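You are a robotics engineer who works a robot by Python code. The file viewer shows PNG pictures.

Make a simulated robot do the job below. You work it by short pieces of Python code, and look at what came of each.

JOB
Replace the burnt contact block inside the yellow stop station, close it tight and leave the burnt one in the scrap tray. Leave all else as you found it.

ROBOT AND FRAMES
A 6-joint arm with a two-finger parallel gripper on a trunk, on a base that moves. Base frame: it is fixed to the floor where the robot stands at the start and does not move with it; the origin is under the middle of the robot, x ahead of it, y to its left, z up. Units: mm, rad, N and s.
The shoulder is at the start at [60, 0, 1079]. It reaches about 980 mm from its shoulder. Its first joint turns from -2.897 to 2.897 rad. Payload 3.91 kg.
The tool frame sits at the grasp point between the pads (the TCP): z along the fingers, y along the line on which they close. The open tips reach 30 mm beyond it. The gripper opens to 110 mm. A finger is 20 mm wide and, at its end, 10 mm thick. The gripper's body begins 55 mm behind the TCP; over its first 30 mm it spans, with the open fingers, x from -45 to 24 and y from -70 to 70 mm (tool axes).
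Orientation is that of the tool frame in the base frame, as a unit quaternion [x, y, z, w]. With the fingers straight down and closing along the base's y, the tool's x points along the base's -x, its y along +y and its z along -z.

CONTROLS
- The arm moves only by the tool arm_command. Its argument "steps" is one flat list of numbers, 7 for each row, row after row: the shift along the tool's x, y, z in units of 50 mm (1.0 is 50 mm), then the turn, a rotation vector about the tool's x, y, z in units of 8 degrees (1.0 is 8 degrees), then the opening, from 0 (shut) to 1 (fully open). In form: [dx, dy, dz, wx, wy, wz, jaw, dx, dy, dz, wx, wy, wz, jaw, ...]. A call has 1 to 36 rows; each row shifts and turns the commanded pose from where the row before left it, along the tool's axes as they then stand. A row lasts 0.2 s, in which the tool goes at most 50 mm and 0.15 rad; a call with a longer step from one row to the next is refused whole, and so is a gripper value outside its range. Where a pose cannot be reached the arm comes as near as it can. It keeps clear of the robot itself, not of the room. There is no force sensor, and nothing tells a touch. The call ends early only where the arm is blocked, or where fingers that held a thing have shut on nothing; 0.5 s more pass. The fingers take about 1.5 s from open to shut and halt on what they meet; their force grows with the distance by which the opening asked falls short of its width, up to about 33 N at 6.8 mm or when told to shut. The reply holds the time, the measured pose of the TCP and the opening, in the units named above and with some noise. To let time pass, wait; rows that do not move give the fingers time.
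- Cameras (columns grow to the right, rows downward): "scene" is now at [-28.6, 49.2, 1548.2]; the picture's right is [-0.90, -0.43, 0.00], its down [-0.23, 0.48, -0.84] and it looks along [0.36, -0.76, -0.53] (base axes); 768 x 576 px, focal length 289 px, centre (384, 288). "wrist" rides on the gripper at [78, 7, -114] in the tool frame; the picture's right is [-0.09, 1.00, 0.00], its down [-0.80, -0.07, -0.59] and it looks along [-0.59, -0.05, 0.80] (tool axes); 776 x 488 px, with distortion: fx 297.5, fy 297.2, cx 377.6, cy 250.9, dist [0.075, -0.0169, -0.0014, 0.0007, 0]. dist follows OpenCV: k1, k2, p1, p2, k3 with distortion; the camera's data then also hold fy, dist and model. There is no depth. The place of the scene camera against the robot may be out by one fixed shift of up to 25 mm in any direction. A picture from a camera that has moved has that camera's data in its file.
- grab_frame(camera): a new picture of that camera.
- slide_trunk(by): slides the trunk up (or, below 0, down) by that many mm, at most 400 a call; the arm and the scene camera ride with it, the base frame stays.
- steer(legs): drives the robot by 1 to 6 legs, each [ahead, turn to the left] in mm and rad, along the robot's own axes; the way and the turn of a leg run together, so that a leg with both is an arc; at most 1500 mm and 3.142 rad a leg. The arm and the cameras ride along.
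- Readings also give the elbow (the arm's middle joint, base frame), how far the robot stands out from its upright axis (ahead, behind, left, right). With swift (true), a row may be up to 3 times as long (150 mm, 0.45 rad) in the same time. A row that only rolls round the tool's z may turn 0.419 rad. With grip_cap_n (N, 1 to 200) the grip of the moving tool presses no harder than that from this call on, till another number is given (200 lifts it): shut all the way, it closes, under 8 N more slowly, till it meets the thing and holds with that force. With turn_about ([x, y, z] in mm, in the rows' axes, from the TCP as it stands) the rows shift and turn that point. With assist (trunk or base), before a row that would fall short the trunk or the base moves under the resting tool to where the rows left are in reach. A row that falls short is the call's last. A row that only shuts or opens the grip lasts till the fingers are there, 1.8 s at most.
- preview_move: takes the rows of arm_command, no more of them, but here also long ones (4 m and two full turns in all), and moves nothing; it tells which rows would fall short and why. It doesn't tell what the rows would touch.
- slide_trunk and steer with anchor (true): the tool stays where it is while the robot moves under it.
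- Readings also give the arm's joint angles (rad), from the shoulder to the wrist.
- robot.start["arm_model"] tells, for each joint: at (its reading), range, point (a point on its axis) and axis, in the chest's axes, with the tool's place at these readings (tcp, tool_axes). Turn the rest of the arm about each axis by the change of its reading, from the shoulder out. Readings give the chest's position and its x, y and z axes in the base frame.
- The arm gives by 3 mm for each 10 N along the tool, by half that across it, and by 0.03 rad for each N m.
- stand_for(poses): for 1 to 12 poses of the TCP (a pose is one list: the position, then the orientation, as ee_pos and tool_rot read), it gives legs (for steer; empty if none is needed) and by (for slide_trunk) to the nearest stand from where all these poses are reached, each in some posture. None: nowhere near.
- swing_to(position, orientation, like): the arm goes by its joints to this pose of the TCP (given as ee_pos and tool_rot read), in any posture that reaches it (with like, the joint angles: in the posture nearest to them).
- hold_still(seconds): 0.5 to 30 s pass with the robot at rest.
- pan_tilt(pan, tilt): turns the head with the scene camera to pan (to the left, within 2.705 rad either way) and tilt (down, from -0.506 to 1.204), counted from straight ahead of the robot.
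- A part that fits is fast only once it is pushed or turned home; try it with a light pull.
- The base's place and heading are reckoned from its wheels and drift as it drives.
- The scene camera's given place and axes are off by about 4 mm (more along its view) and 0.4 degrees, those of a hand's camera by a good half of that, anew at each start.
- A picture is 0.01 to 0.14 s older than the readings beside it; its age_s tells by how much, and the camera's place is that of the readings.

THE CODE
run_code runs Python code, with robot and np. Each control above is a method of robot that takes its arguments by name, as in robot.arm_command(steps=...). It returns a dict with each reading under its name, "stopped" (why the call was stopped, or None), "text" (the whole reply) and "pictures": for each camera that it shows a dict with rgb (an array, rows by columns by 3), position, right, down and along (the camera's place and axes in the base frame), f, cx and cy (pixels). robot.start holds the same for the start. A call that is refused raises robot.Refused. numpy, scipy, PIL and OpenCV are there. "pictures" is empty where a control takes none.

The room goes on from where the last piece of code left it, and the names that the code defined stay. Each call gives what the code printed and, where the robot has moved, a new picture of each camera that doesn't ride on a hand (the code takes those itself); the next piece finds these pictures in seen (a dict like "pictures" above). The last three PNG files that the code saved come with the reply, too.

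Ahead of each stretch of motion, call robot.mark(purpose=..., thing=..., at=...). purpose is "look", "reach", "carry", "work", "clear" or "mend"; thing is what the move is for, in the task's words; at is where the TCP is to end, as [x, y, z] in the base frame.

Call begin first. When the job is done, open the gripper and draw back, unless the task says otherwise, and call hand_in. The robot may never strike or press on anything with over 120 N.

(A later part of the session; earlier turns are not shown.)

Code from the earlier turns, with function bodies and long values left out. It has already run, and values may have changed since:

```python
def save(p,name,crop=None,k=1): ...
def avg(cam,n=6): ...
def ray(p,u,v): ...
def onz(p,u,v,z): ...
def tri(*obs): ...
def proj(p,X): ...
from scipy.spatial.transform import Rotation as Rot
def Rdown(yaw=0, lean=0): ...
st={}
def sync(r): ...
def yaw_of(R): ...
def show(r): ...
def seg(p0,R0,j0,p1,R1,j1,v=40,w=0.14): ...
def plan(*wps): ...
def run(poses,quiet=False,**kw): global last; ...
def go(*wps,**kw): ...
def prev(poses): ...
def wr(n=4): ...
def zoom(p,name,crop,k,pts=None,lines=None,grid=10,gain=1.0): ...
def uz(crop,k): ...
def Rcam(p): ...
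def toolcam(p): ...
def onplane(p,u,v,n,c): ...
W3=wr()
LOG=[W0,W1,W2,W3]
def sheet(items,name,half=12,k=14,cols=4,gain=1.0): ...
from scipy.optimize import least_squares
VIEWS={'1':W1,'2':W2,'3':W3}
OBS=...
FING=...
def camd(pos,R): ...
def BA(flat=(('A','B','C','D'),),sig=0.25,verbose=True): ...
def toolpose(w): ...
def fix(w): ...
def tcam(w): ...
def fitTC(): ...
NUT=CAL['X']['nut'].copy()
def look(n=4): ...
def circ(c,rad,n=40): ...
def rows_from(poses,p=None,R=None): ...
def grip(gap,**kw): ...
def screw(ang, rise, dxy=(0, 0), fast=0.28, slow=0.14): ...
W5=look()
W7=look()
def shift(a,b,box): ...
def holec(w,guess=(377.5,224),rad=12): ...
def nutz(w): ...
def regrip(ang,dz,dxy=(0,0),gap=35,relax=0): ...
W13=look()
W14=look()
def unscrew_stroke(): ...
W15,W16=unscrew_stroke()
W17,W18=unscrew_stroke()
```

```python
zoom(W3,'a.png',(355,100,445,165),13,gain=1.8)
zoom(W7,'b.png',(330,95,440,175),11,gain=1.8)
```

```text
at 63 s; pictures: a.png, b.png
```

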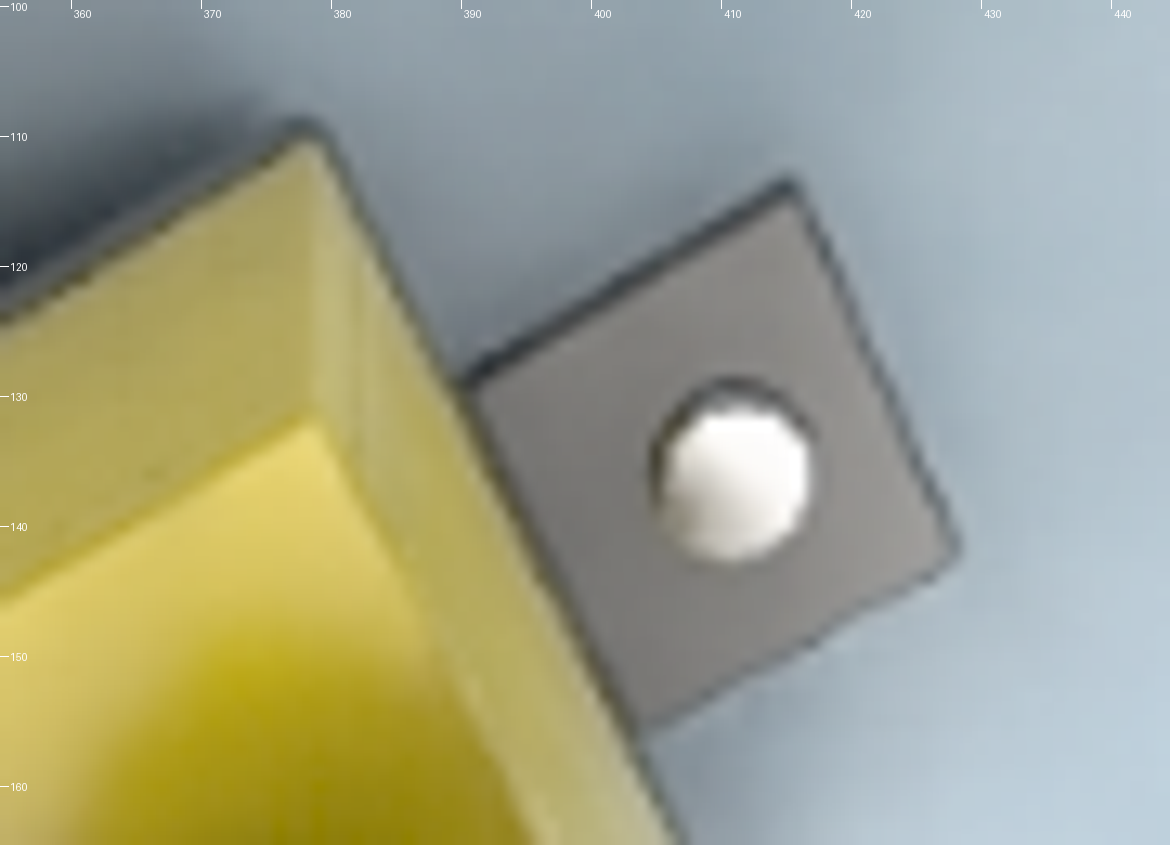

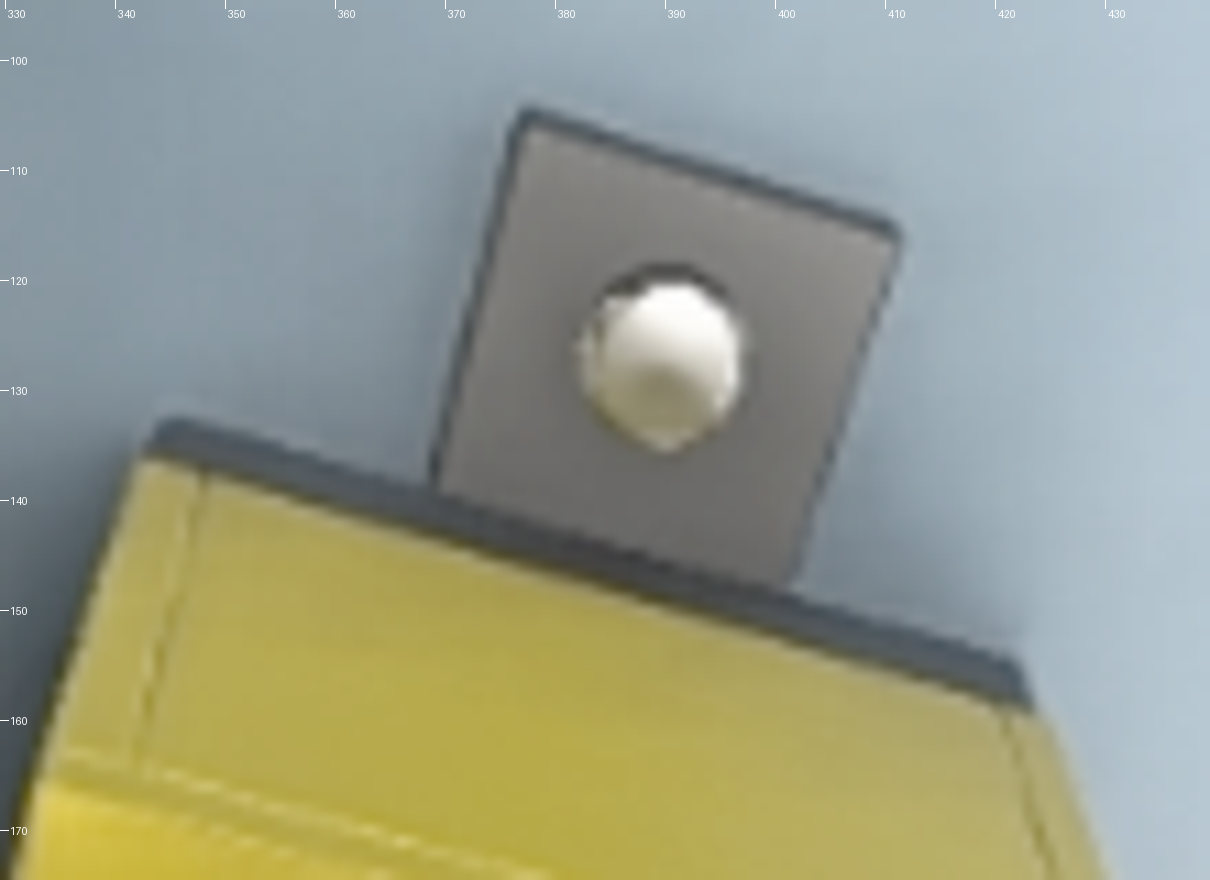

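```python
x=fitTC()
VIEWS['7']=W7
OBS['A'].append(('7',437.3,193)); OBS['B'].append(('7',332.7,165.3))
OBS['tb1']=[('3',415.6,112.6),('7',376.8,103.7)]
OBS['tt2']=[('3',428.3,142.4),('7',411.3,116.8)]
OBS['Bfoot']=[('3',378.4,108),('7',344.6,132.2)]
OBS['Blow']=[('3',378.4,110.4),('7',342.4,136.2)]
CAL=BA(sig=0.5,flat=(('A','B','C','D'),('tb1','Bfoot','T')))
def vert(p,u,v,xy):
    o,dd=ray(p,u,v); t=((np.array(xy)[:2]-o[:2])@dd[:2])/(dd[:2]@dd[:2]); return o+t*dd
print(vert(CAL['cams']['7'],342.4,136.2,CAL['X']['B']),vert(CAL['cams']['7'],424,159.5,CAL['X']['A']),vert(CAL['cams']['1'],511.5,39,CAL['X']['D']),vert(CAL['cams']['1'],506,39.5,CAL['X']['D']))
robot.mark(purpose='carry', thing='thumb nut of the yellow stop station', at=[505,-545,883])
r=go(dict(p=st['p']+[0,0,22],v=8))
W19=look()
zoom(W19,'b.png',(300,135,460,270),7,pts=proj(fix(W19),[NUT[0],NUT[1],925]))
print(holec(W19))
```

```text
TCn,b [  77.73    6.44 -113.37    0.18   -1.19] res 0.6303352311257244
cost 6.25810040867462 115 dT [ 1.58  0.7  -0.84] [0.67 0.32 0.98] dR [0.0034, 0.0001, -0.0005] [0.0012, 0.0036, 0.0023] dn [ 0.01 -0.03  0.  ] fing [ 9.79 30.03  0.4 ] TCn [  78.43    6.87 -113.37]
nut [ 585.11 -511.29  930.93] [0.32 0.32 0.93] [('1', [0.1, 0.1]), ('2', [-0.0, -0.1]), ('3', [0.2, 0.0])]
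A [ 555.94 -528.19  913.82] [0.39 0.33 0.98] [('1', [-0.1, 0.0]), ('2', [-0.1, 0.2]), ('7', [-0.2, 0.1])]
B [ 612.89 -529.88  913.91] [0.33 0.33 0.98] [('1', [-0.0, -0.1]), ('2', [0.2, -0.1]), ('3', [0.1, -0.2]), ('7', [0.2, 0.1])]
C [ 618.07 -376.08  913.84] [0.5  0.91 0.99] [('1', [0.1, 0.1]), ('3', [0.1, 0.1])]
D [ 561.36 -374.15  913.91] [0.48 0.92 1.  ] [('1', [-0.2, -0.2]), ('3', [-0.3, -0.1])]
T [ 411.5  -682.62  849.67] [1.43 1.43 1.77] [('1', [-0.0, 0.1]), ('3', [-0.0, 0.1])]
pin [ 589.34 -392.75  921.21] [0.43 0.81 1.02] [('1', [0.2, 0.1]), ('3', [0.2, -0.0])]
tb1 [ 595.25 -551.03  849.69] [0.36 0.44 1.78] [('3', [0.0, -0.1]), ('7', [0.1, 0.1])]
tt2 [ 572.07 -549.79  853.39] [0.57 0.47 2.43] [('3', [-0.1, 0.3]), ('7', [-0.1, -0.2])]
Bfoot [ 612.35 -529.11  849.71] [0.39 0.4  1.78] [('3', [-0.2, -0.1]), ('7', [0.2, -0.0])]
Blow [ 612.94 -529.62  861.5 ] [0.39 0.47 2.06] [('3', [0.0, -0.0]), ('7', [0.0, 0.0])]
[[ 0.02 -0.22  0.15]
 [ 0.42  0.13 -0.01]
 [ 0.02 -0.18 -0.09]
 [-0.47  0.28 -0.05]]
[ 612.9  -529.88  862.4 ] [ 556.47 -527.77  860.98] [ 561.23 -374.06  859.92] [ 561.7  -374.41  848.59]
t 63.5 pos [583.4, -511.7, 977.2] cmd [ 584.43 -509.07  977.39] yaw 1.899 z [0.0021, -0.004] rerr [-0.004, -0.0021, -0.001] gap 23.5 j [0.457, 0.616, 0.0, 1.632, 0.0, 0.892, -2.805] stop None
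tool [ 582.01 -511.03  976.19] yaw 1.8971 tilt [0.0024, -0.0038] off [-2.42 -1.97 -1.19]
(np.float64(377.63729617399355), np.float64(222.30980389419085), np.float64(120.26784214945424))
at 63 s; pictures: scene, b.png
```

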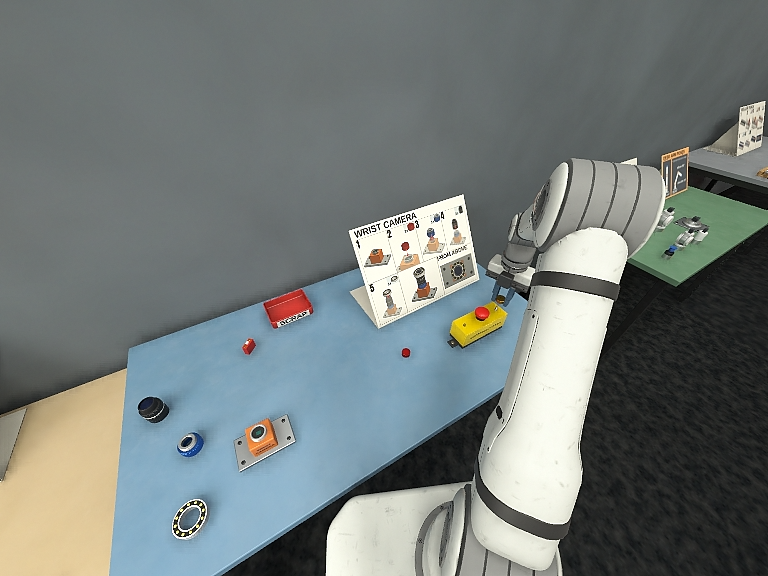

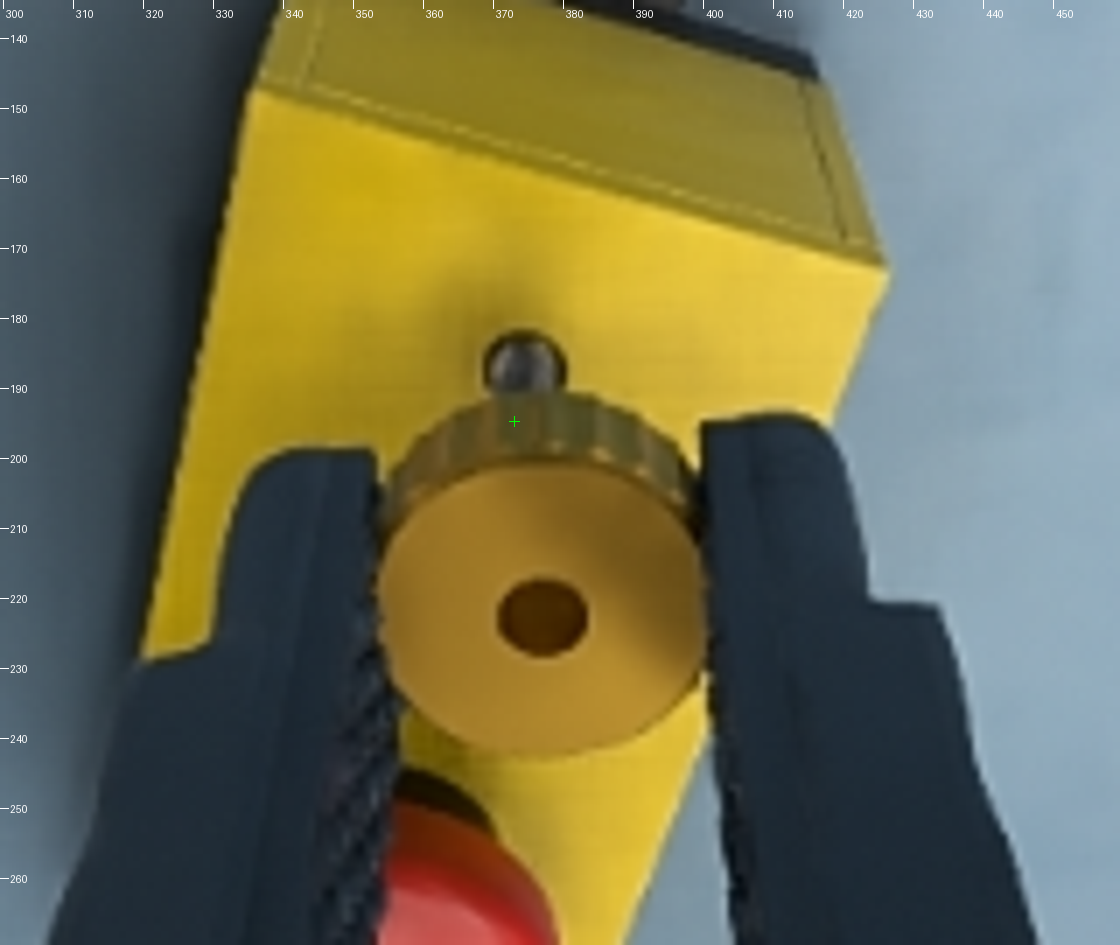

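```python
YS=-0.034  # station yaw
YC=np.pi/2+YS
r=go(dict(p=[530,-535,965],R=Rdown(1.7)),dict(p=[500,-550,925],R=Rdown(YC)),dict(p=[500,-550,892],v=20),dict(p=[500,-550,881.5],v=4))
W20=look()
print(holec(W20))
zoom(W20,'b.png',(300,135,460,270),7)
save(W20,'a.png',k=2)
```

```text
t 65.5 pos [499.7, -552.1, 882.2] cmd [ 500.  -550.   881.5] yaw 1.534 z [0.0029, 0.0028] rerr [0.0028, -0.0029, -0.0028] gap 23.5 j [0.62, 0.742, 0.0, 1.71, 0.005, 0.689, -2.606] stop None
tool [ 501.11 -550.33  882.33] yaw 1.5313 tilt [0.0051, 0.0032] off [ 1.11 -0.33  0.83]
(np.float64(377.1709649181874), np.float64(222.69921217426437), np.float64(107.6159420289855))
at 66 s; pictures: scene, b.png, a.png
```

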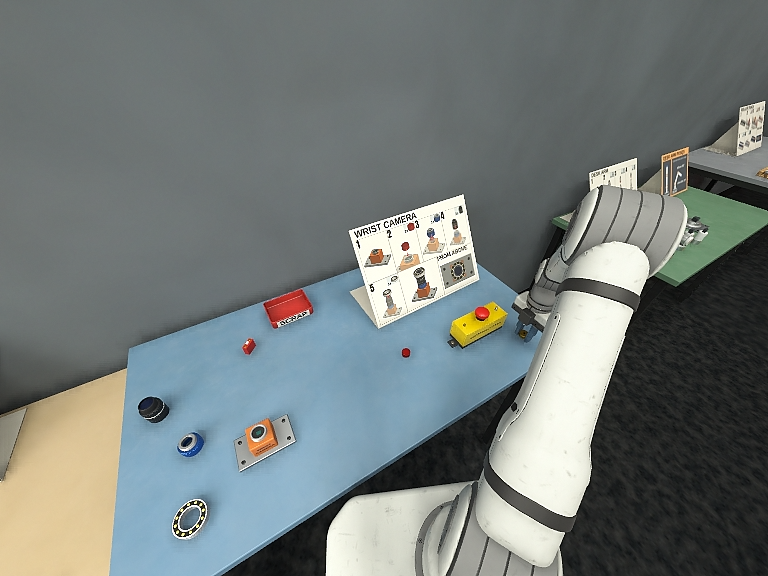

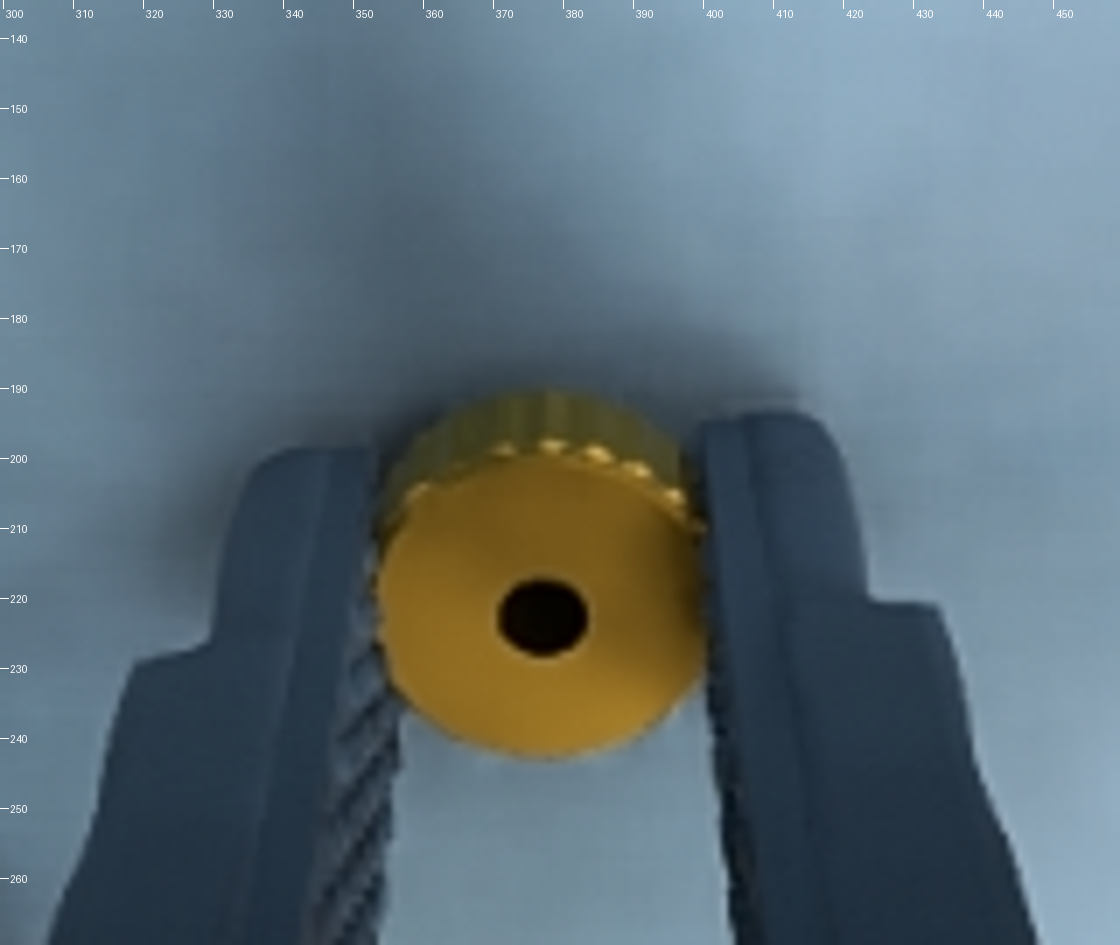

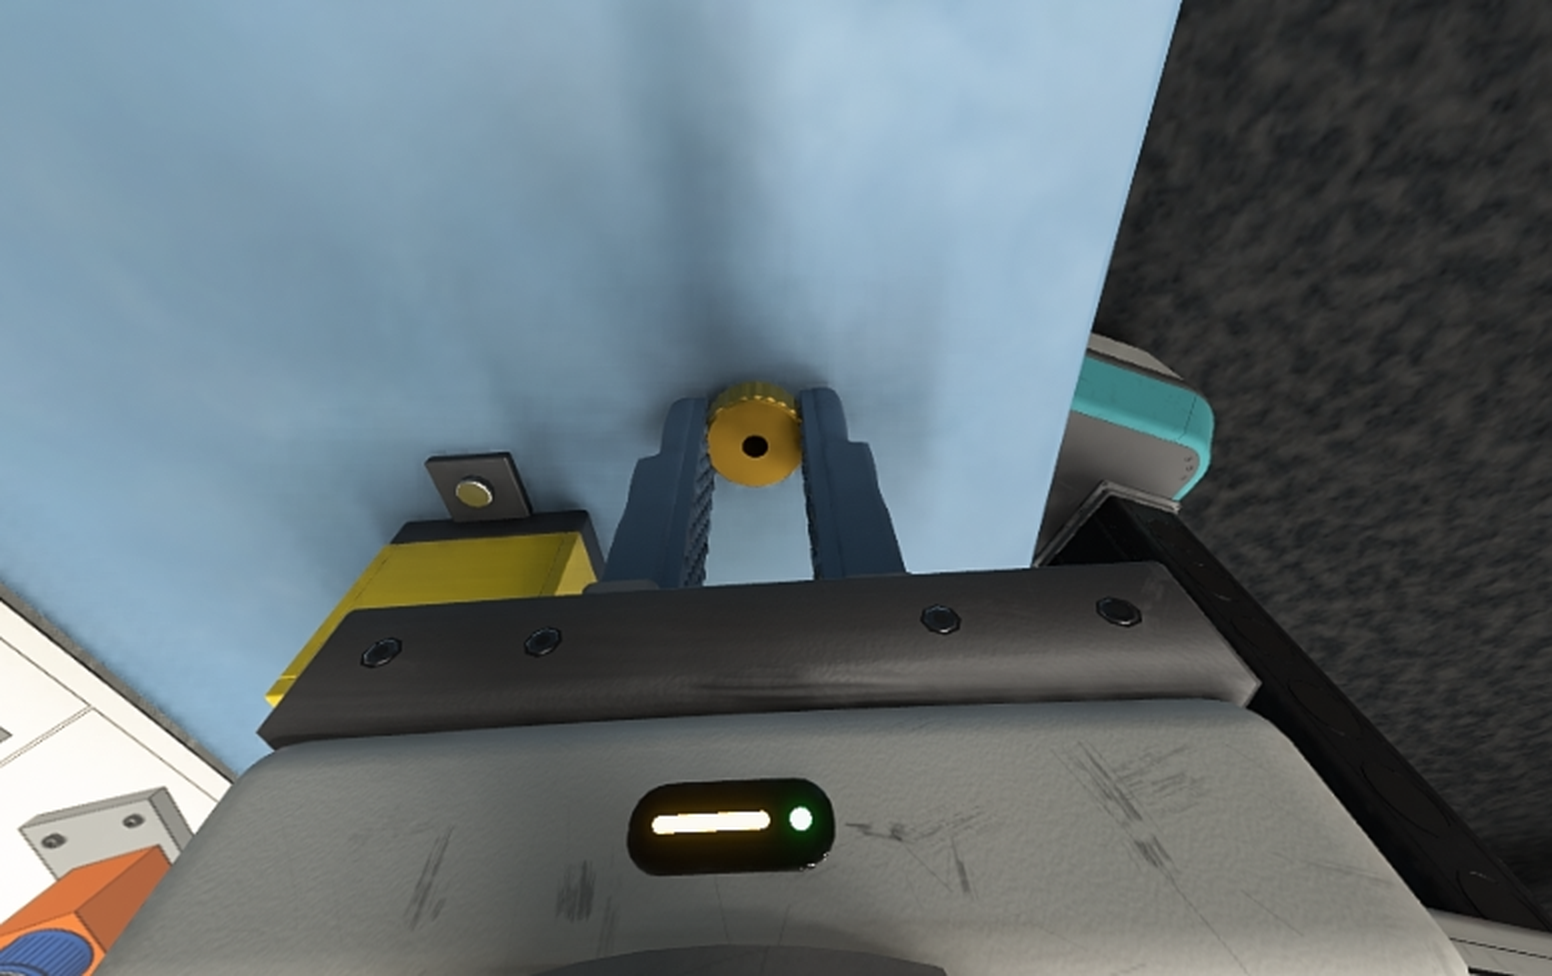

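```python
zoom(W20,'b.png',(185,215,305,290),10,gain=1.8)
zoom(W20,'a.png',(120,330,160,365),16,gain=1.3,grid=5)
```

```text
at 66 s; pictures: b.png, a.png
```

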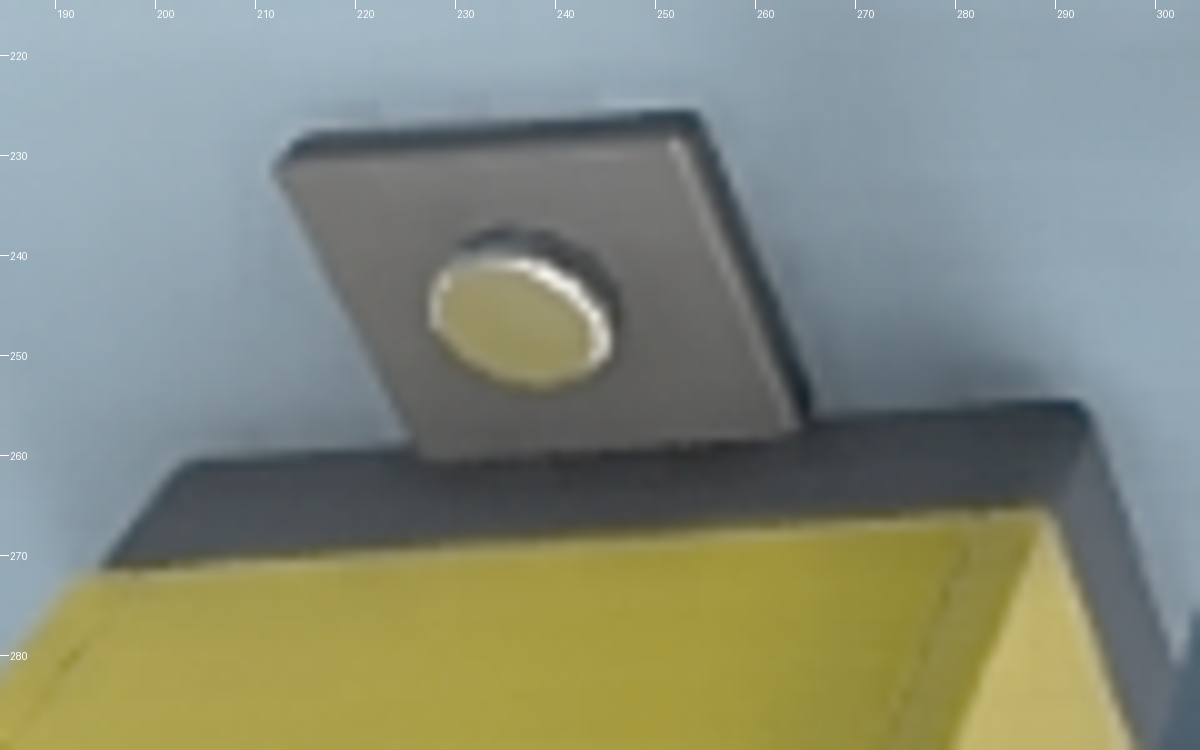

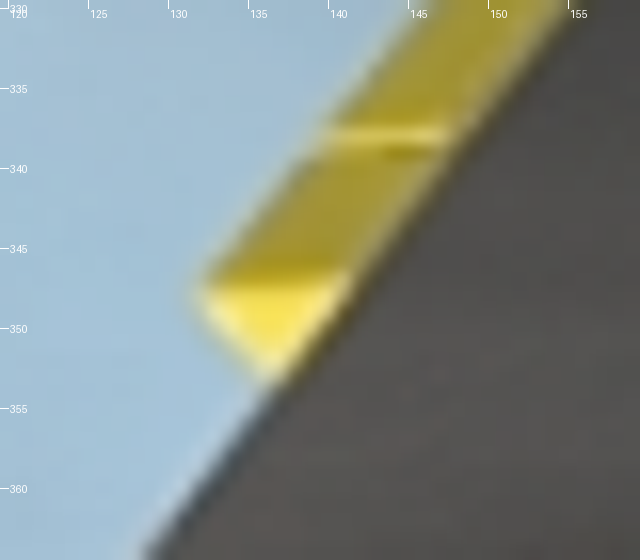

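```python
NOM={}
def upd_nom():
    x=fitTC(); NOM['T']=x[:3]; NOM['b']=np.array([x[3],x[4],0]); NOM['R']=Rot.concatenate([Rot.from_quat(w['quat']).inv()*Rcam(w) for w in LOG]).mean()
upd_nom()
def toolpose(w):
    R1=Rcam(w)*NOM['R'].inv(); p1=w['position']-R1.apply(NOM['T'])-NOM['b']
    return (p1+w['tcp'])/2,Rot.concatenate([R1,Rot.from_quat(w['quat'])]).mean()
def BA(flat=(),sig=0.4,verbose=True,only=None):
    vk=list(VIEWS); pk=list(OBS); TP={k:toolpose(VIEWS[k]) for k in vk}
    X0=[tri(*[(fix(VIEWS[k]),u,v) for k,u,v in OBS[n]])[0] for n in pk]
    x0=np.concatenate([np.zeros(6),[10,30,0],np.zeros(6*len(vk)),np.ravel(X0)])
    def unpack(x):
        Tt=NOM['T']+x[:3]; Rt=Rot.from_rotvec(x[3:6])*NOM['R']; cams={}; tp={}
        for i,k in enumerate(vk):
            e=x[9+6*i:15+6*i]; ptool=TP[k][0]+e[:3]; Rtool=Rot.from_rotvec(e[3:])*TP[k][1]
            cams[k]=camd(ptool+Rtool.apply(Tt),Rtool*Rt); cams[k]['rgb']=VIEWS[k]['rgb']; tp[k]=(ptool,Rtool)
        return Tt,Rt,cams,dict(zip(pk,x[9+6*len(vk):].reshape(-1,3))),tp
    def res(x):
        Tt,Rt,cams,X,_=unpack(x); o=[]
        for n in pk:
            for k,u,v in OBS[n]: o+=list((proj(cams[k],X[n])[0]-[u,v])/0.4)
        ct=camd(Tt,Rt)
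        for g,sx,sy,u,v in FING: o+=list((proj(ct,[sx*x[6],sy*(g/2+x[8]),x[7]])[0]-[u,v])/0.6)
        o+=list(x[:3]/2.0)+list(x[3:6]/0.004)+[(x[6]-10)/.7,(x[7]-30)/.5,x[8]/.5]
        for i in range(len(vk)): o+=list(x[9+6*i:12+6*i]/sig)+list(x[12+6*i:15+6*i]/0.0013)
        for F in flat:
            zs=np.array([X[n][2] for n in F]); o+=list((zs-zs.mean())/0.2)
        return np.array(o)
    so=least_squares(res,x0,x_scale='jac'); Tt,Rt,cams,X,tp=unpack(so.x)
    sd=np.sqrt(np.diag(np.linalg.inv(so.jac.T@so.jac)))
    if verbose:
        print('cost',round(so.cost,1),len(so.fun),'dT',so.x[:3],sd[:3],'dR',so.x[3:6].round(4).tolist(),sd[3:6].round(4).tolist(),'fing',so.x[6:9])
        for i,n in enumerate(pk):
            if only is None or n in only: print(n,X[n],sd[9+6*len(vk)+3*i:][:3],[(k,(proj(cams[k],X[n])[0]-[u,v]).round(1).tolist()) for k,u,v in OBS[n]])
        print(dict(zip(vk,so.x[9:9+6*len(vk)].reshape(-1,6)[:,:3].round(1).tolist())))
    return dict(Tt=Tt,Rt=Rt,X=X,cams=cams,tp=tp)
VIEWS['20']=W20
OBS['B'].append(('20',131.3,347.8)); OBS['tb1'].append(('20',214.3,227.7)); OBS['tt2'].append(('20',252.3,228.2)); OBS['Bfoot'].append(('20',202.8,260.7)); OBS['Blow'].append(('20',192.8,271.7))
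OBS['Alow']=[('7',424,159.5),('20',289.2,265.3)]
OBS['Afoot']=[('7',422.2,154.3),('20',293,254.3)]
FLAT=[('A','B','C','D'),('tb1','Bfoot','T','Afoot'),('Alow','Blow')]
CAL=BA(FLAT)
print(vert(tcam(W5),377.4,226.1,[0,0]),toolpose(W5)[0],toolpose(W20)[0])
```

```text
TCn,b [  77.58    6.61 -113.33    0.27   -1.06] res 0.7177890121110067
cost 11.2 139 dT [ 2.52  0.87 -0.87] [0.52 0.3  0.73] dR [0.0028, -0.0002, -0.0007] [0.0012, 0.0025, 0.002] fing [ 9.79 30.05  0.41]
nut [ 584.89 -510.12  929.51] [0.27 0.27 0.74] [('1', [0.0, 0.1]), ('2', [-0.1, -0.1]), ('3', [0.1, 0.0])]
A [ 555.51 -527.06  912.24] [0.27 0.28 0.7 ] [('1', [-0.1, -0.1]), ('2', [-0.1, 0.1]), ('7', [-0.2, -0.0])]
B [ 612.89 -528.84  912.23] [0.28 0.27 0.68] [('1', [-0.1, -0.2]), ('2', [0.1, -0.2]), ('3', [-0.1, -0.2]), ('7', [0.3, -0.1]), ('20', [-0.0, 0.2])]
C [ 618.1  -373.66  912.2 ] [0.45 0.54 0.71] [('1', [0.1, 0.2]), ('3', [0.1, 0.1])]
D [ 560.87 -371.78  912.29] [0.43 0.52 0.71] [('1', [-0.1, -0.2]), ('3', [-0.2, -0.2])]
T [ 410.74 -681.97  848.94] [0.71 0.72 0.82] [('1', [-0.1, 0.3]), ('3', [-0.1, 0.3])]
pin [ 589.11 -390.51  919.65] [0.4  0.51 0.82] [('1', [0.2, 0.1]), ('3', [0.2, -0.0])]
tb1 [ 595.15 -550.24  848.93] [0.29 0.3  0.79] [('3', [0.2, 0.0]), ('7', [0.1, 0.1]), ('20', [-0.2, 0.1])]
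tt2 [ 571.97 -549.07  852.13] [0.27 0.3  0.82] [('3', [0.0, 0.1]), ('7', [-0.2, -0.6]), ('20', [0.3, 0.4])]
Bfoot [ 612.46 -528.25  849.09] [0.31 0.31 0.8 ] [('3', [-0.1, -0.1]), ('7', [-0.1, 0.0]), ('20', [0.2, -0.2])]
Blow [ 612.95 -528.6   860.  ] [0.3  0.31 0.79] [('3', [-0.1, 0.0]), ('7', [0.0, -0.0]), ('20', [0.0, -0.1])]
Alow [ 556.   -526.61  859.94] [0.28 0.35 0.8 ] [('7', [0.2, 0.4]), ('20', [-0.3, -0.2])]
Afoot [ 556.18 -526.56  849.05] [0.29 0.34 0.81] [('7', [-0.1, 0.2]), ('20', [0.0, -0.3])]
{'1': [0.0, -0.2, 0.2], '2': [0.1, 0.2, -0.1], '3': [-0.0, -0.1, -0.2], '7': [-0.2, 0.1, -0.0], '20': [0.1, -0.0, 0.1]}
[ 0.   -0.   16.18] [ 585.44 -510.24  946.66] [ 500.12 -551.11  882.28]
at 66 s; pictures: none, as the robot has not moved
```

```python
X=CAL['X']; NUT=X['nut'].copy()
CC=np.mean([X[k] for k in 'ABCD'],0); ax=(X['C']+X['D']-X['A']-X['B'])[:2]; YS=np.arctan2(ax[1],ax[0])-np.pi/2; YC=np.pi/2+YS
print(CC,YS)
robot.mark(purpose='clear', thing='thumb nut of the yellow stop station', at=[500,-550,925])
r=grip(38)
W21=look()
r=go(dict(p=[500,-550,915],v=20),quiet=True)
robot.mark(purpose='reach', thing='cover of the yellow stop station', at=[587,-450,905])
r=go(dict(p=[510,-540,970],gap=55),dict(p=[545,-500,990],gap=75),dict(p=[CC[0],CC[1],975],gap=80,R=Rdown(YC)))
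W22=look()
zoom(W21,'b.png',(300,135,460,270),5)
save(W22,'a.png',k=2)
```

```text
[ 586.84 -450.34  912.24] -0.034013462359645974
t 66.5 pos [499.4, -550.9, 879.6] cmd [ 500.  -550.   881.5] yaw 1.534 z [0.0015, 0.0042] rerr [0.0042, -0.0015, -0.0028] gap 38.6 j [0.62, 0.744, 0.0, 1.712, 0.003, 0.684, -2.604] stop None
tool [ 499.54 -550.62  880.47] yaw 1.5327 tilt [0.0011, 0.0032] off [-0.46 -0.62 -1.03]
t 68.9 pos [587.4, -448.8, 974.0] cmd [ 586.84 -450.34  975.  ] yaw 1.531 z [-0.0015, -0.0042] rerr [-0.0042, 0.0015, -0.0056] gap 80.1 j [0.379, 0.529, 0.0, 1.798, -0.007, 0.813, -2.356] stop None
tool [ 587.23 -449.39  973.82] yaw 1.5311 tilt [-0.0023, -0.0048] off [ 0.39  0.94 -1.18]
at 69 s; pictures: scene, b.png, a.png
```

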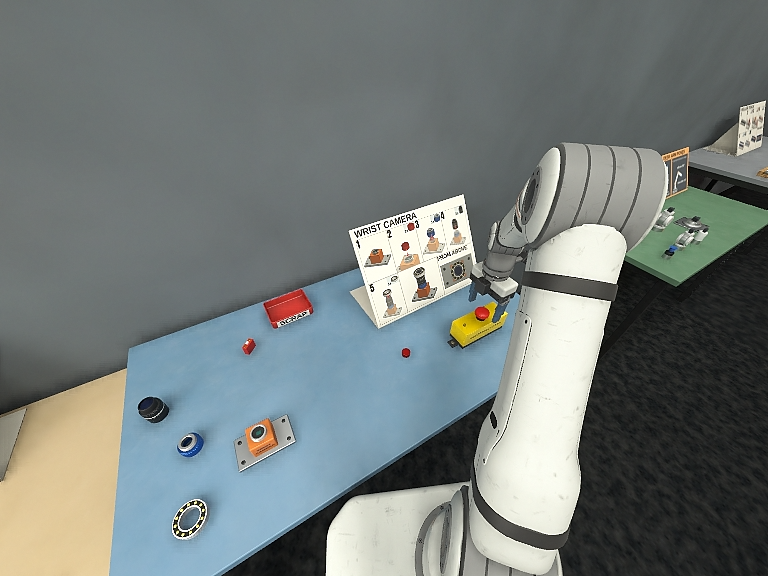

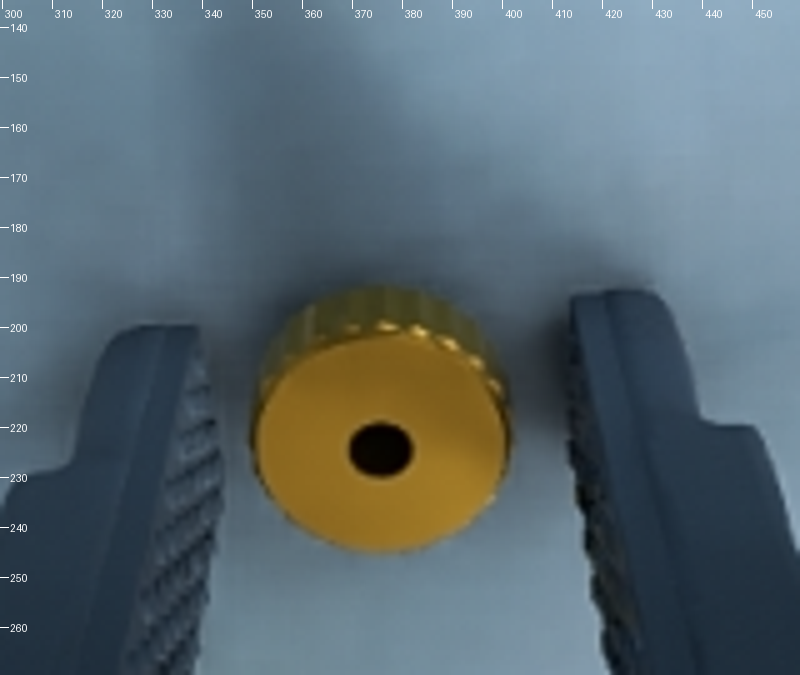

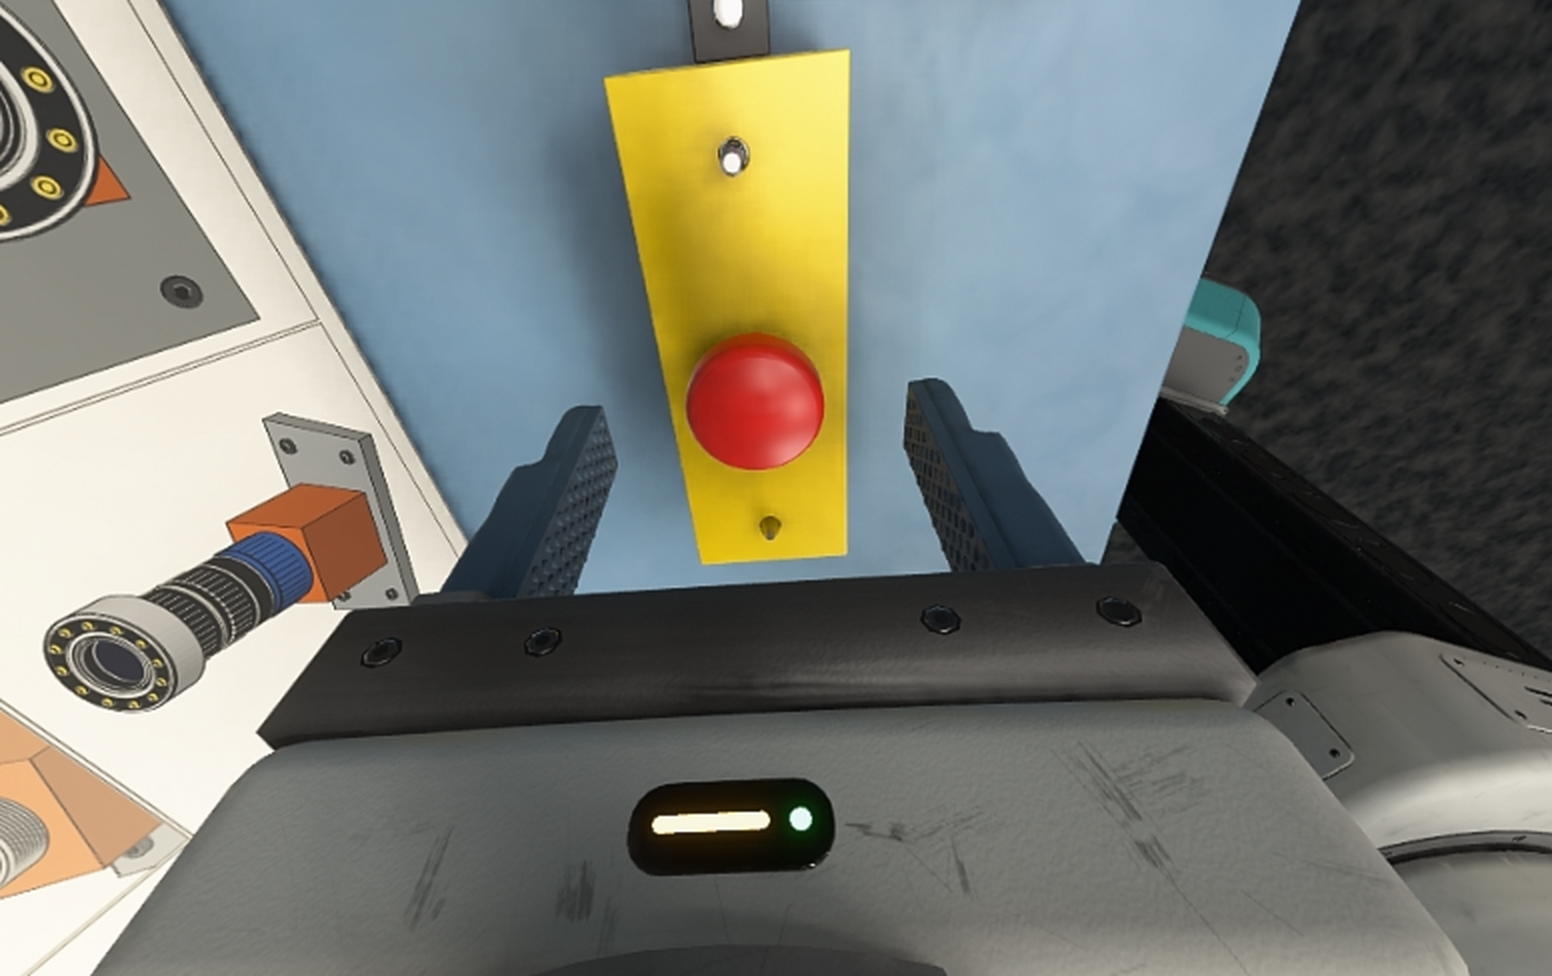

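```python
print(proj(fix(W22),[X[k] for k in 'ABCD']))
r=go(dict(p=[CC[0],CC[1]-0.3,913],gap=68,v=16))
W23=look()
r=grip(0)
W24=look()
COVER_CMD=(st['p'].copy(),st['R'])
robot.mark(purpose='carry', thing='cover of the yellow stop station', at=[515,-215,902])
r=go(dict(p=st['p']+[0,0,18],v=6))
W25=look()
save(W24,'a.png',k=2); save(W25,'b.png',k=2)
```

```text
[[424.91  21.72]
 [301.97  36.77]
 [350.95 281.55]
 [423.56 276.61]]
t 70.0 pos [586.7, -451.4, 910.9] cmd [ 586.84 -450.64  913.  ] yaw 1.531 z [-0.0029, -0.0028] rerr [-0.0028, 0.0029, -0.0056] gap 68.2 j [0.38, 0.637, 0.0, 1.817, -0.005, 0.689, -2.356] stop None
tool [ 587.14 -451.4   910.82] yaw 1.5312 tilt [-0.0041, -0.002] off [ 0.3  -0.77 -2.18]
t 71.2 pos [586.6, -451.5, 911.4] cmd [ 586.84 -450.64  913.  ] yaw 1.531 z [-0.0043, -0.0013] rerr [-0.0013, 0.0043, -0.0056] gap 57.6 j [0.38, 0.635, 0.0, 1.815, -0.007, 0.691, -2.358] stop None
tool [ 587.06 -451.49  911.32] yaw 1.5317 tilt [-0.0052, -0.0012] off [ 0.22 -0.85 -1.68]
t 72.2 pos [586.5, -451.4, 930.2] cmd [ 586.84 -450.64  931.  ] yaw 1.531 z [-0.0029, -0.0028] rerr [-0.0028, 0.0029, -0.0056] gap 57.6 j [0.382, 0.602, 0.0, 1.812, -0.005, 0.728, -2.36] stop None
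tool [ 586.31 -451.3   929.98] yaw 1.5314 tilt [-0.0034, -0.0006] off [-0.53 -0.67 -1.02]
at 72 s; pictures: scene, a.png, b.png
```

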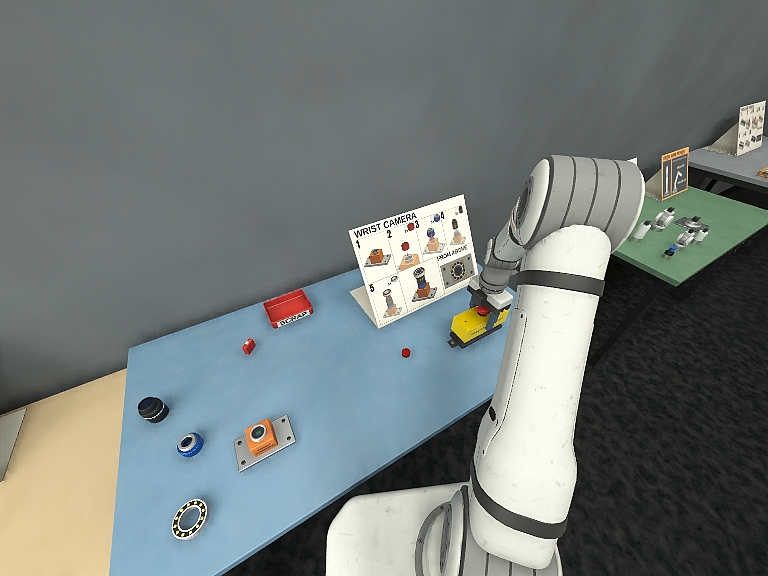

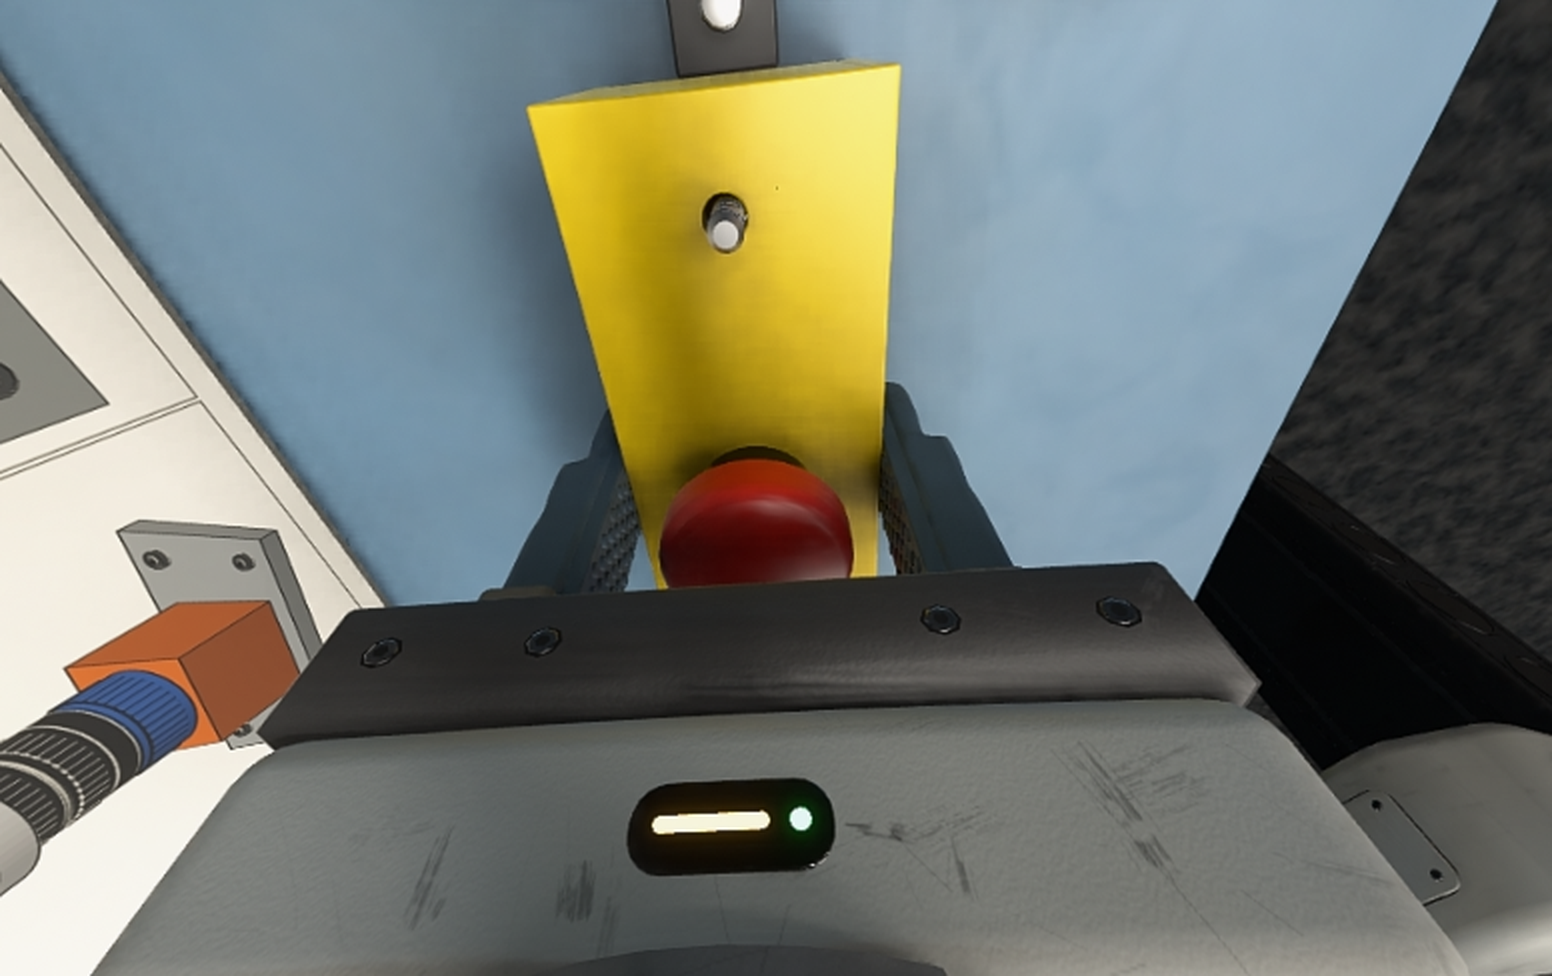

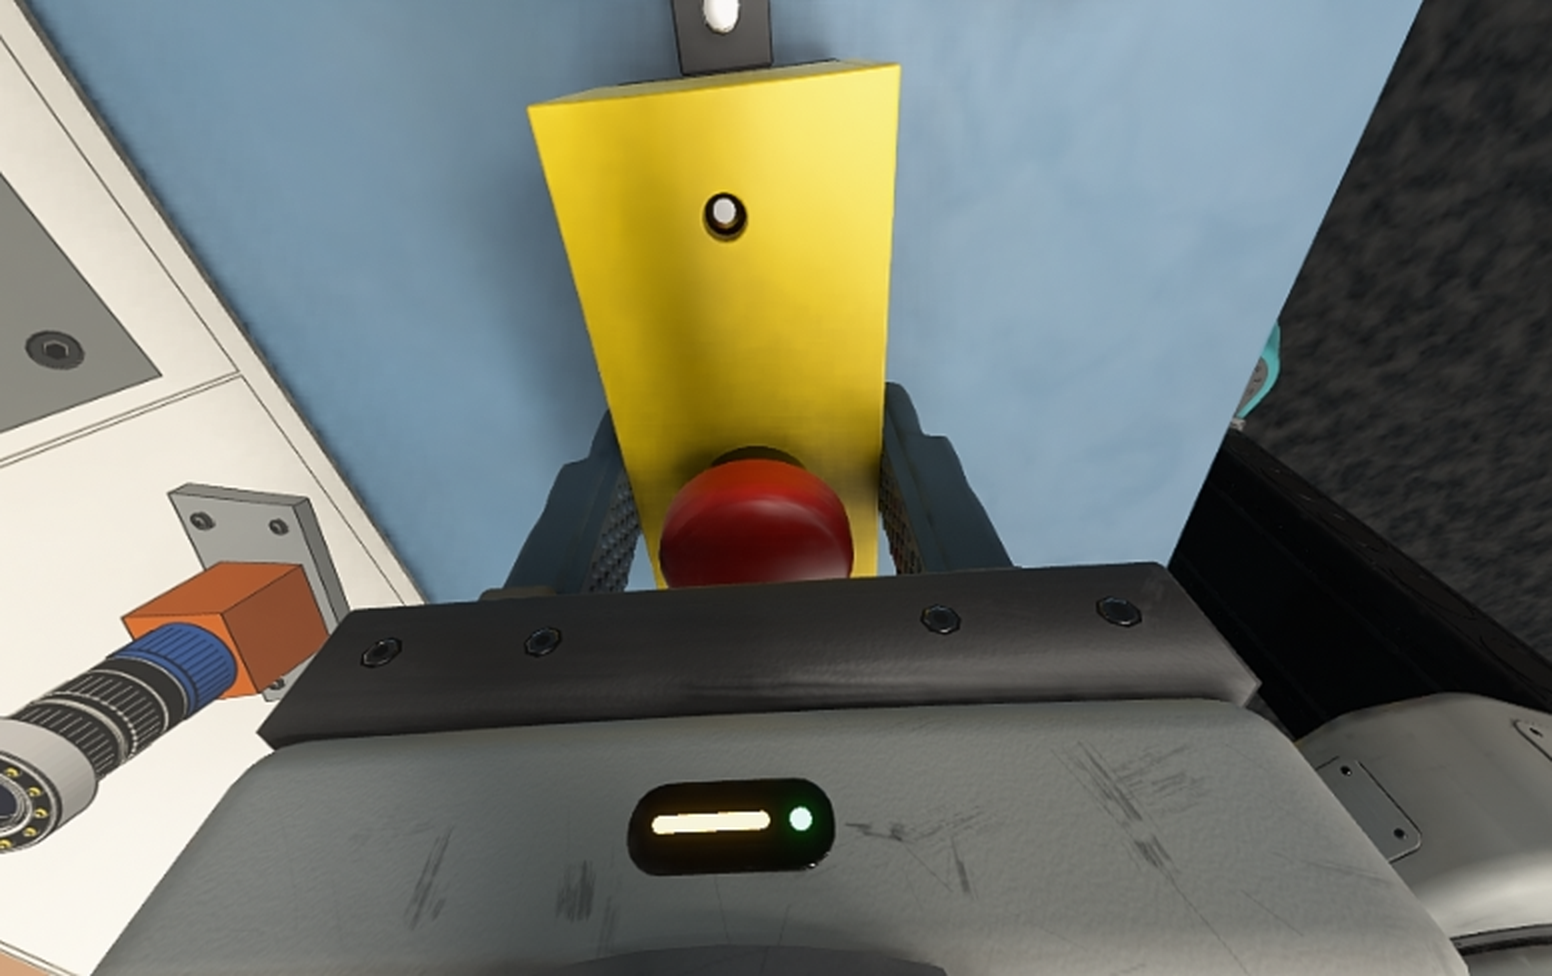

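```python
r=go(dict(p=st['p']+[0,0,72],v=18))
W26=look()
S3=avg('scene',3); save(S3,'c.png',crop=(430,270,530,360),k=9)
PARK=np.array([515,-225])
P=plan(dict(p=[*PARK+[12,-38],1003]),dict(p=[*PARK,975]),dict(p=[*PARK,915],v=25),dict(p=[*PARK,900.5],v=5))
prev(P)
save(W26,'a.png',k=2)
```

```text
t 73.5 pos [584.2, -452.9, 1001.2] cmd [ 586.84 -450.64 1003.  ] yaw 1.531 z [-0.0029, -0.0028] rerr [-0.0028, 0.0029, -0.0056] gap 57.6 j [0.386, 0.49, 0.0, 1.773, -0.005, 0.878, -2.363] stop None
tool [ 584.11 -452.09 1001.18] yaw 1.5311 tilt [-0.0037, -0.0018] off [-2.74 -1.45 -1.82]
every row is in reach
at 74 s; pictures: scene, c.png, a.png
```

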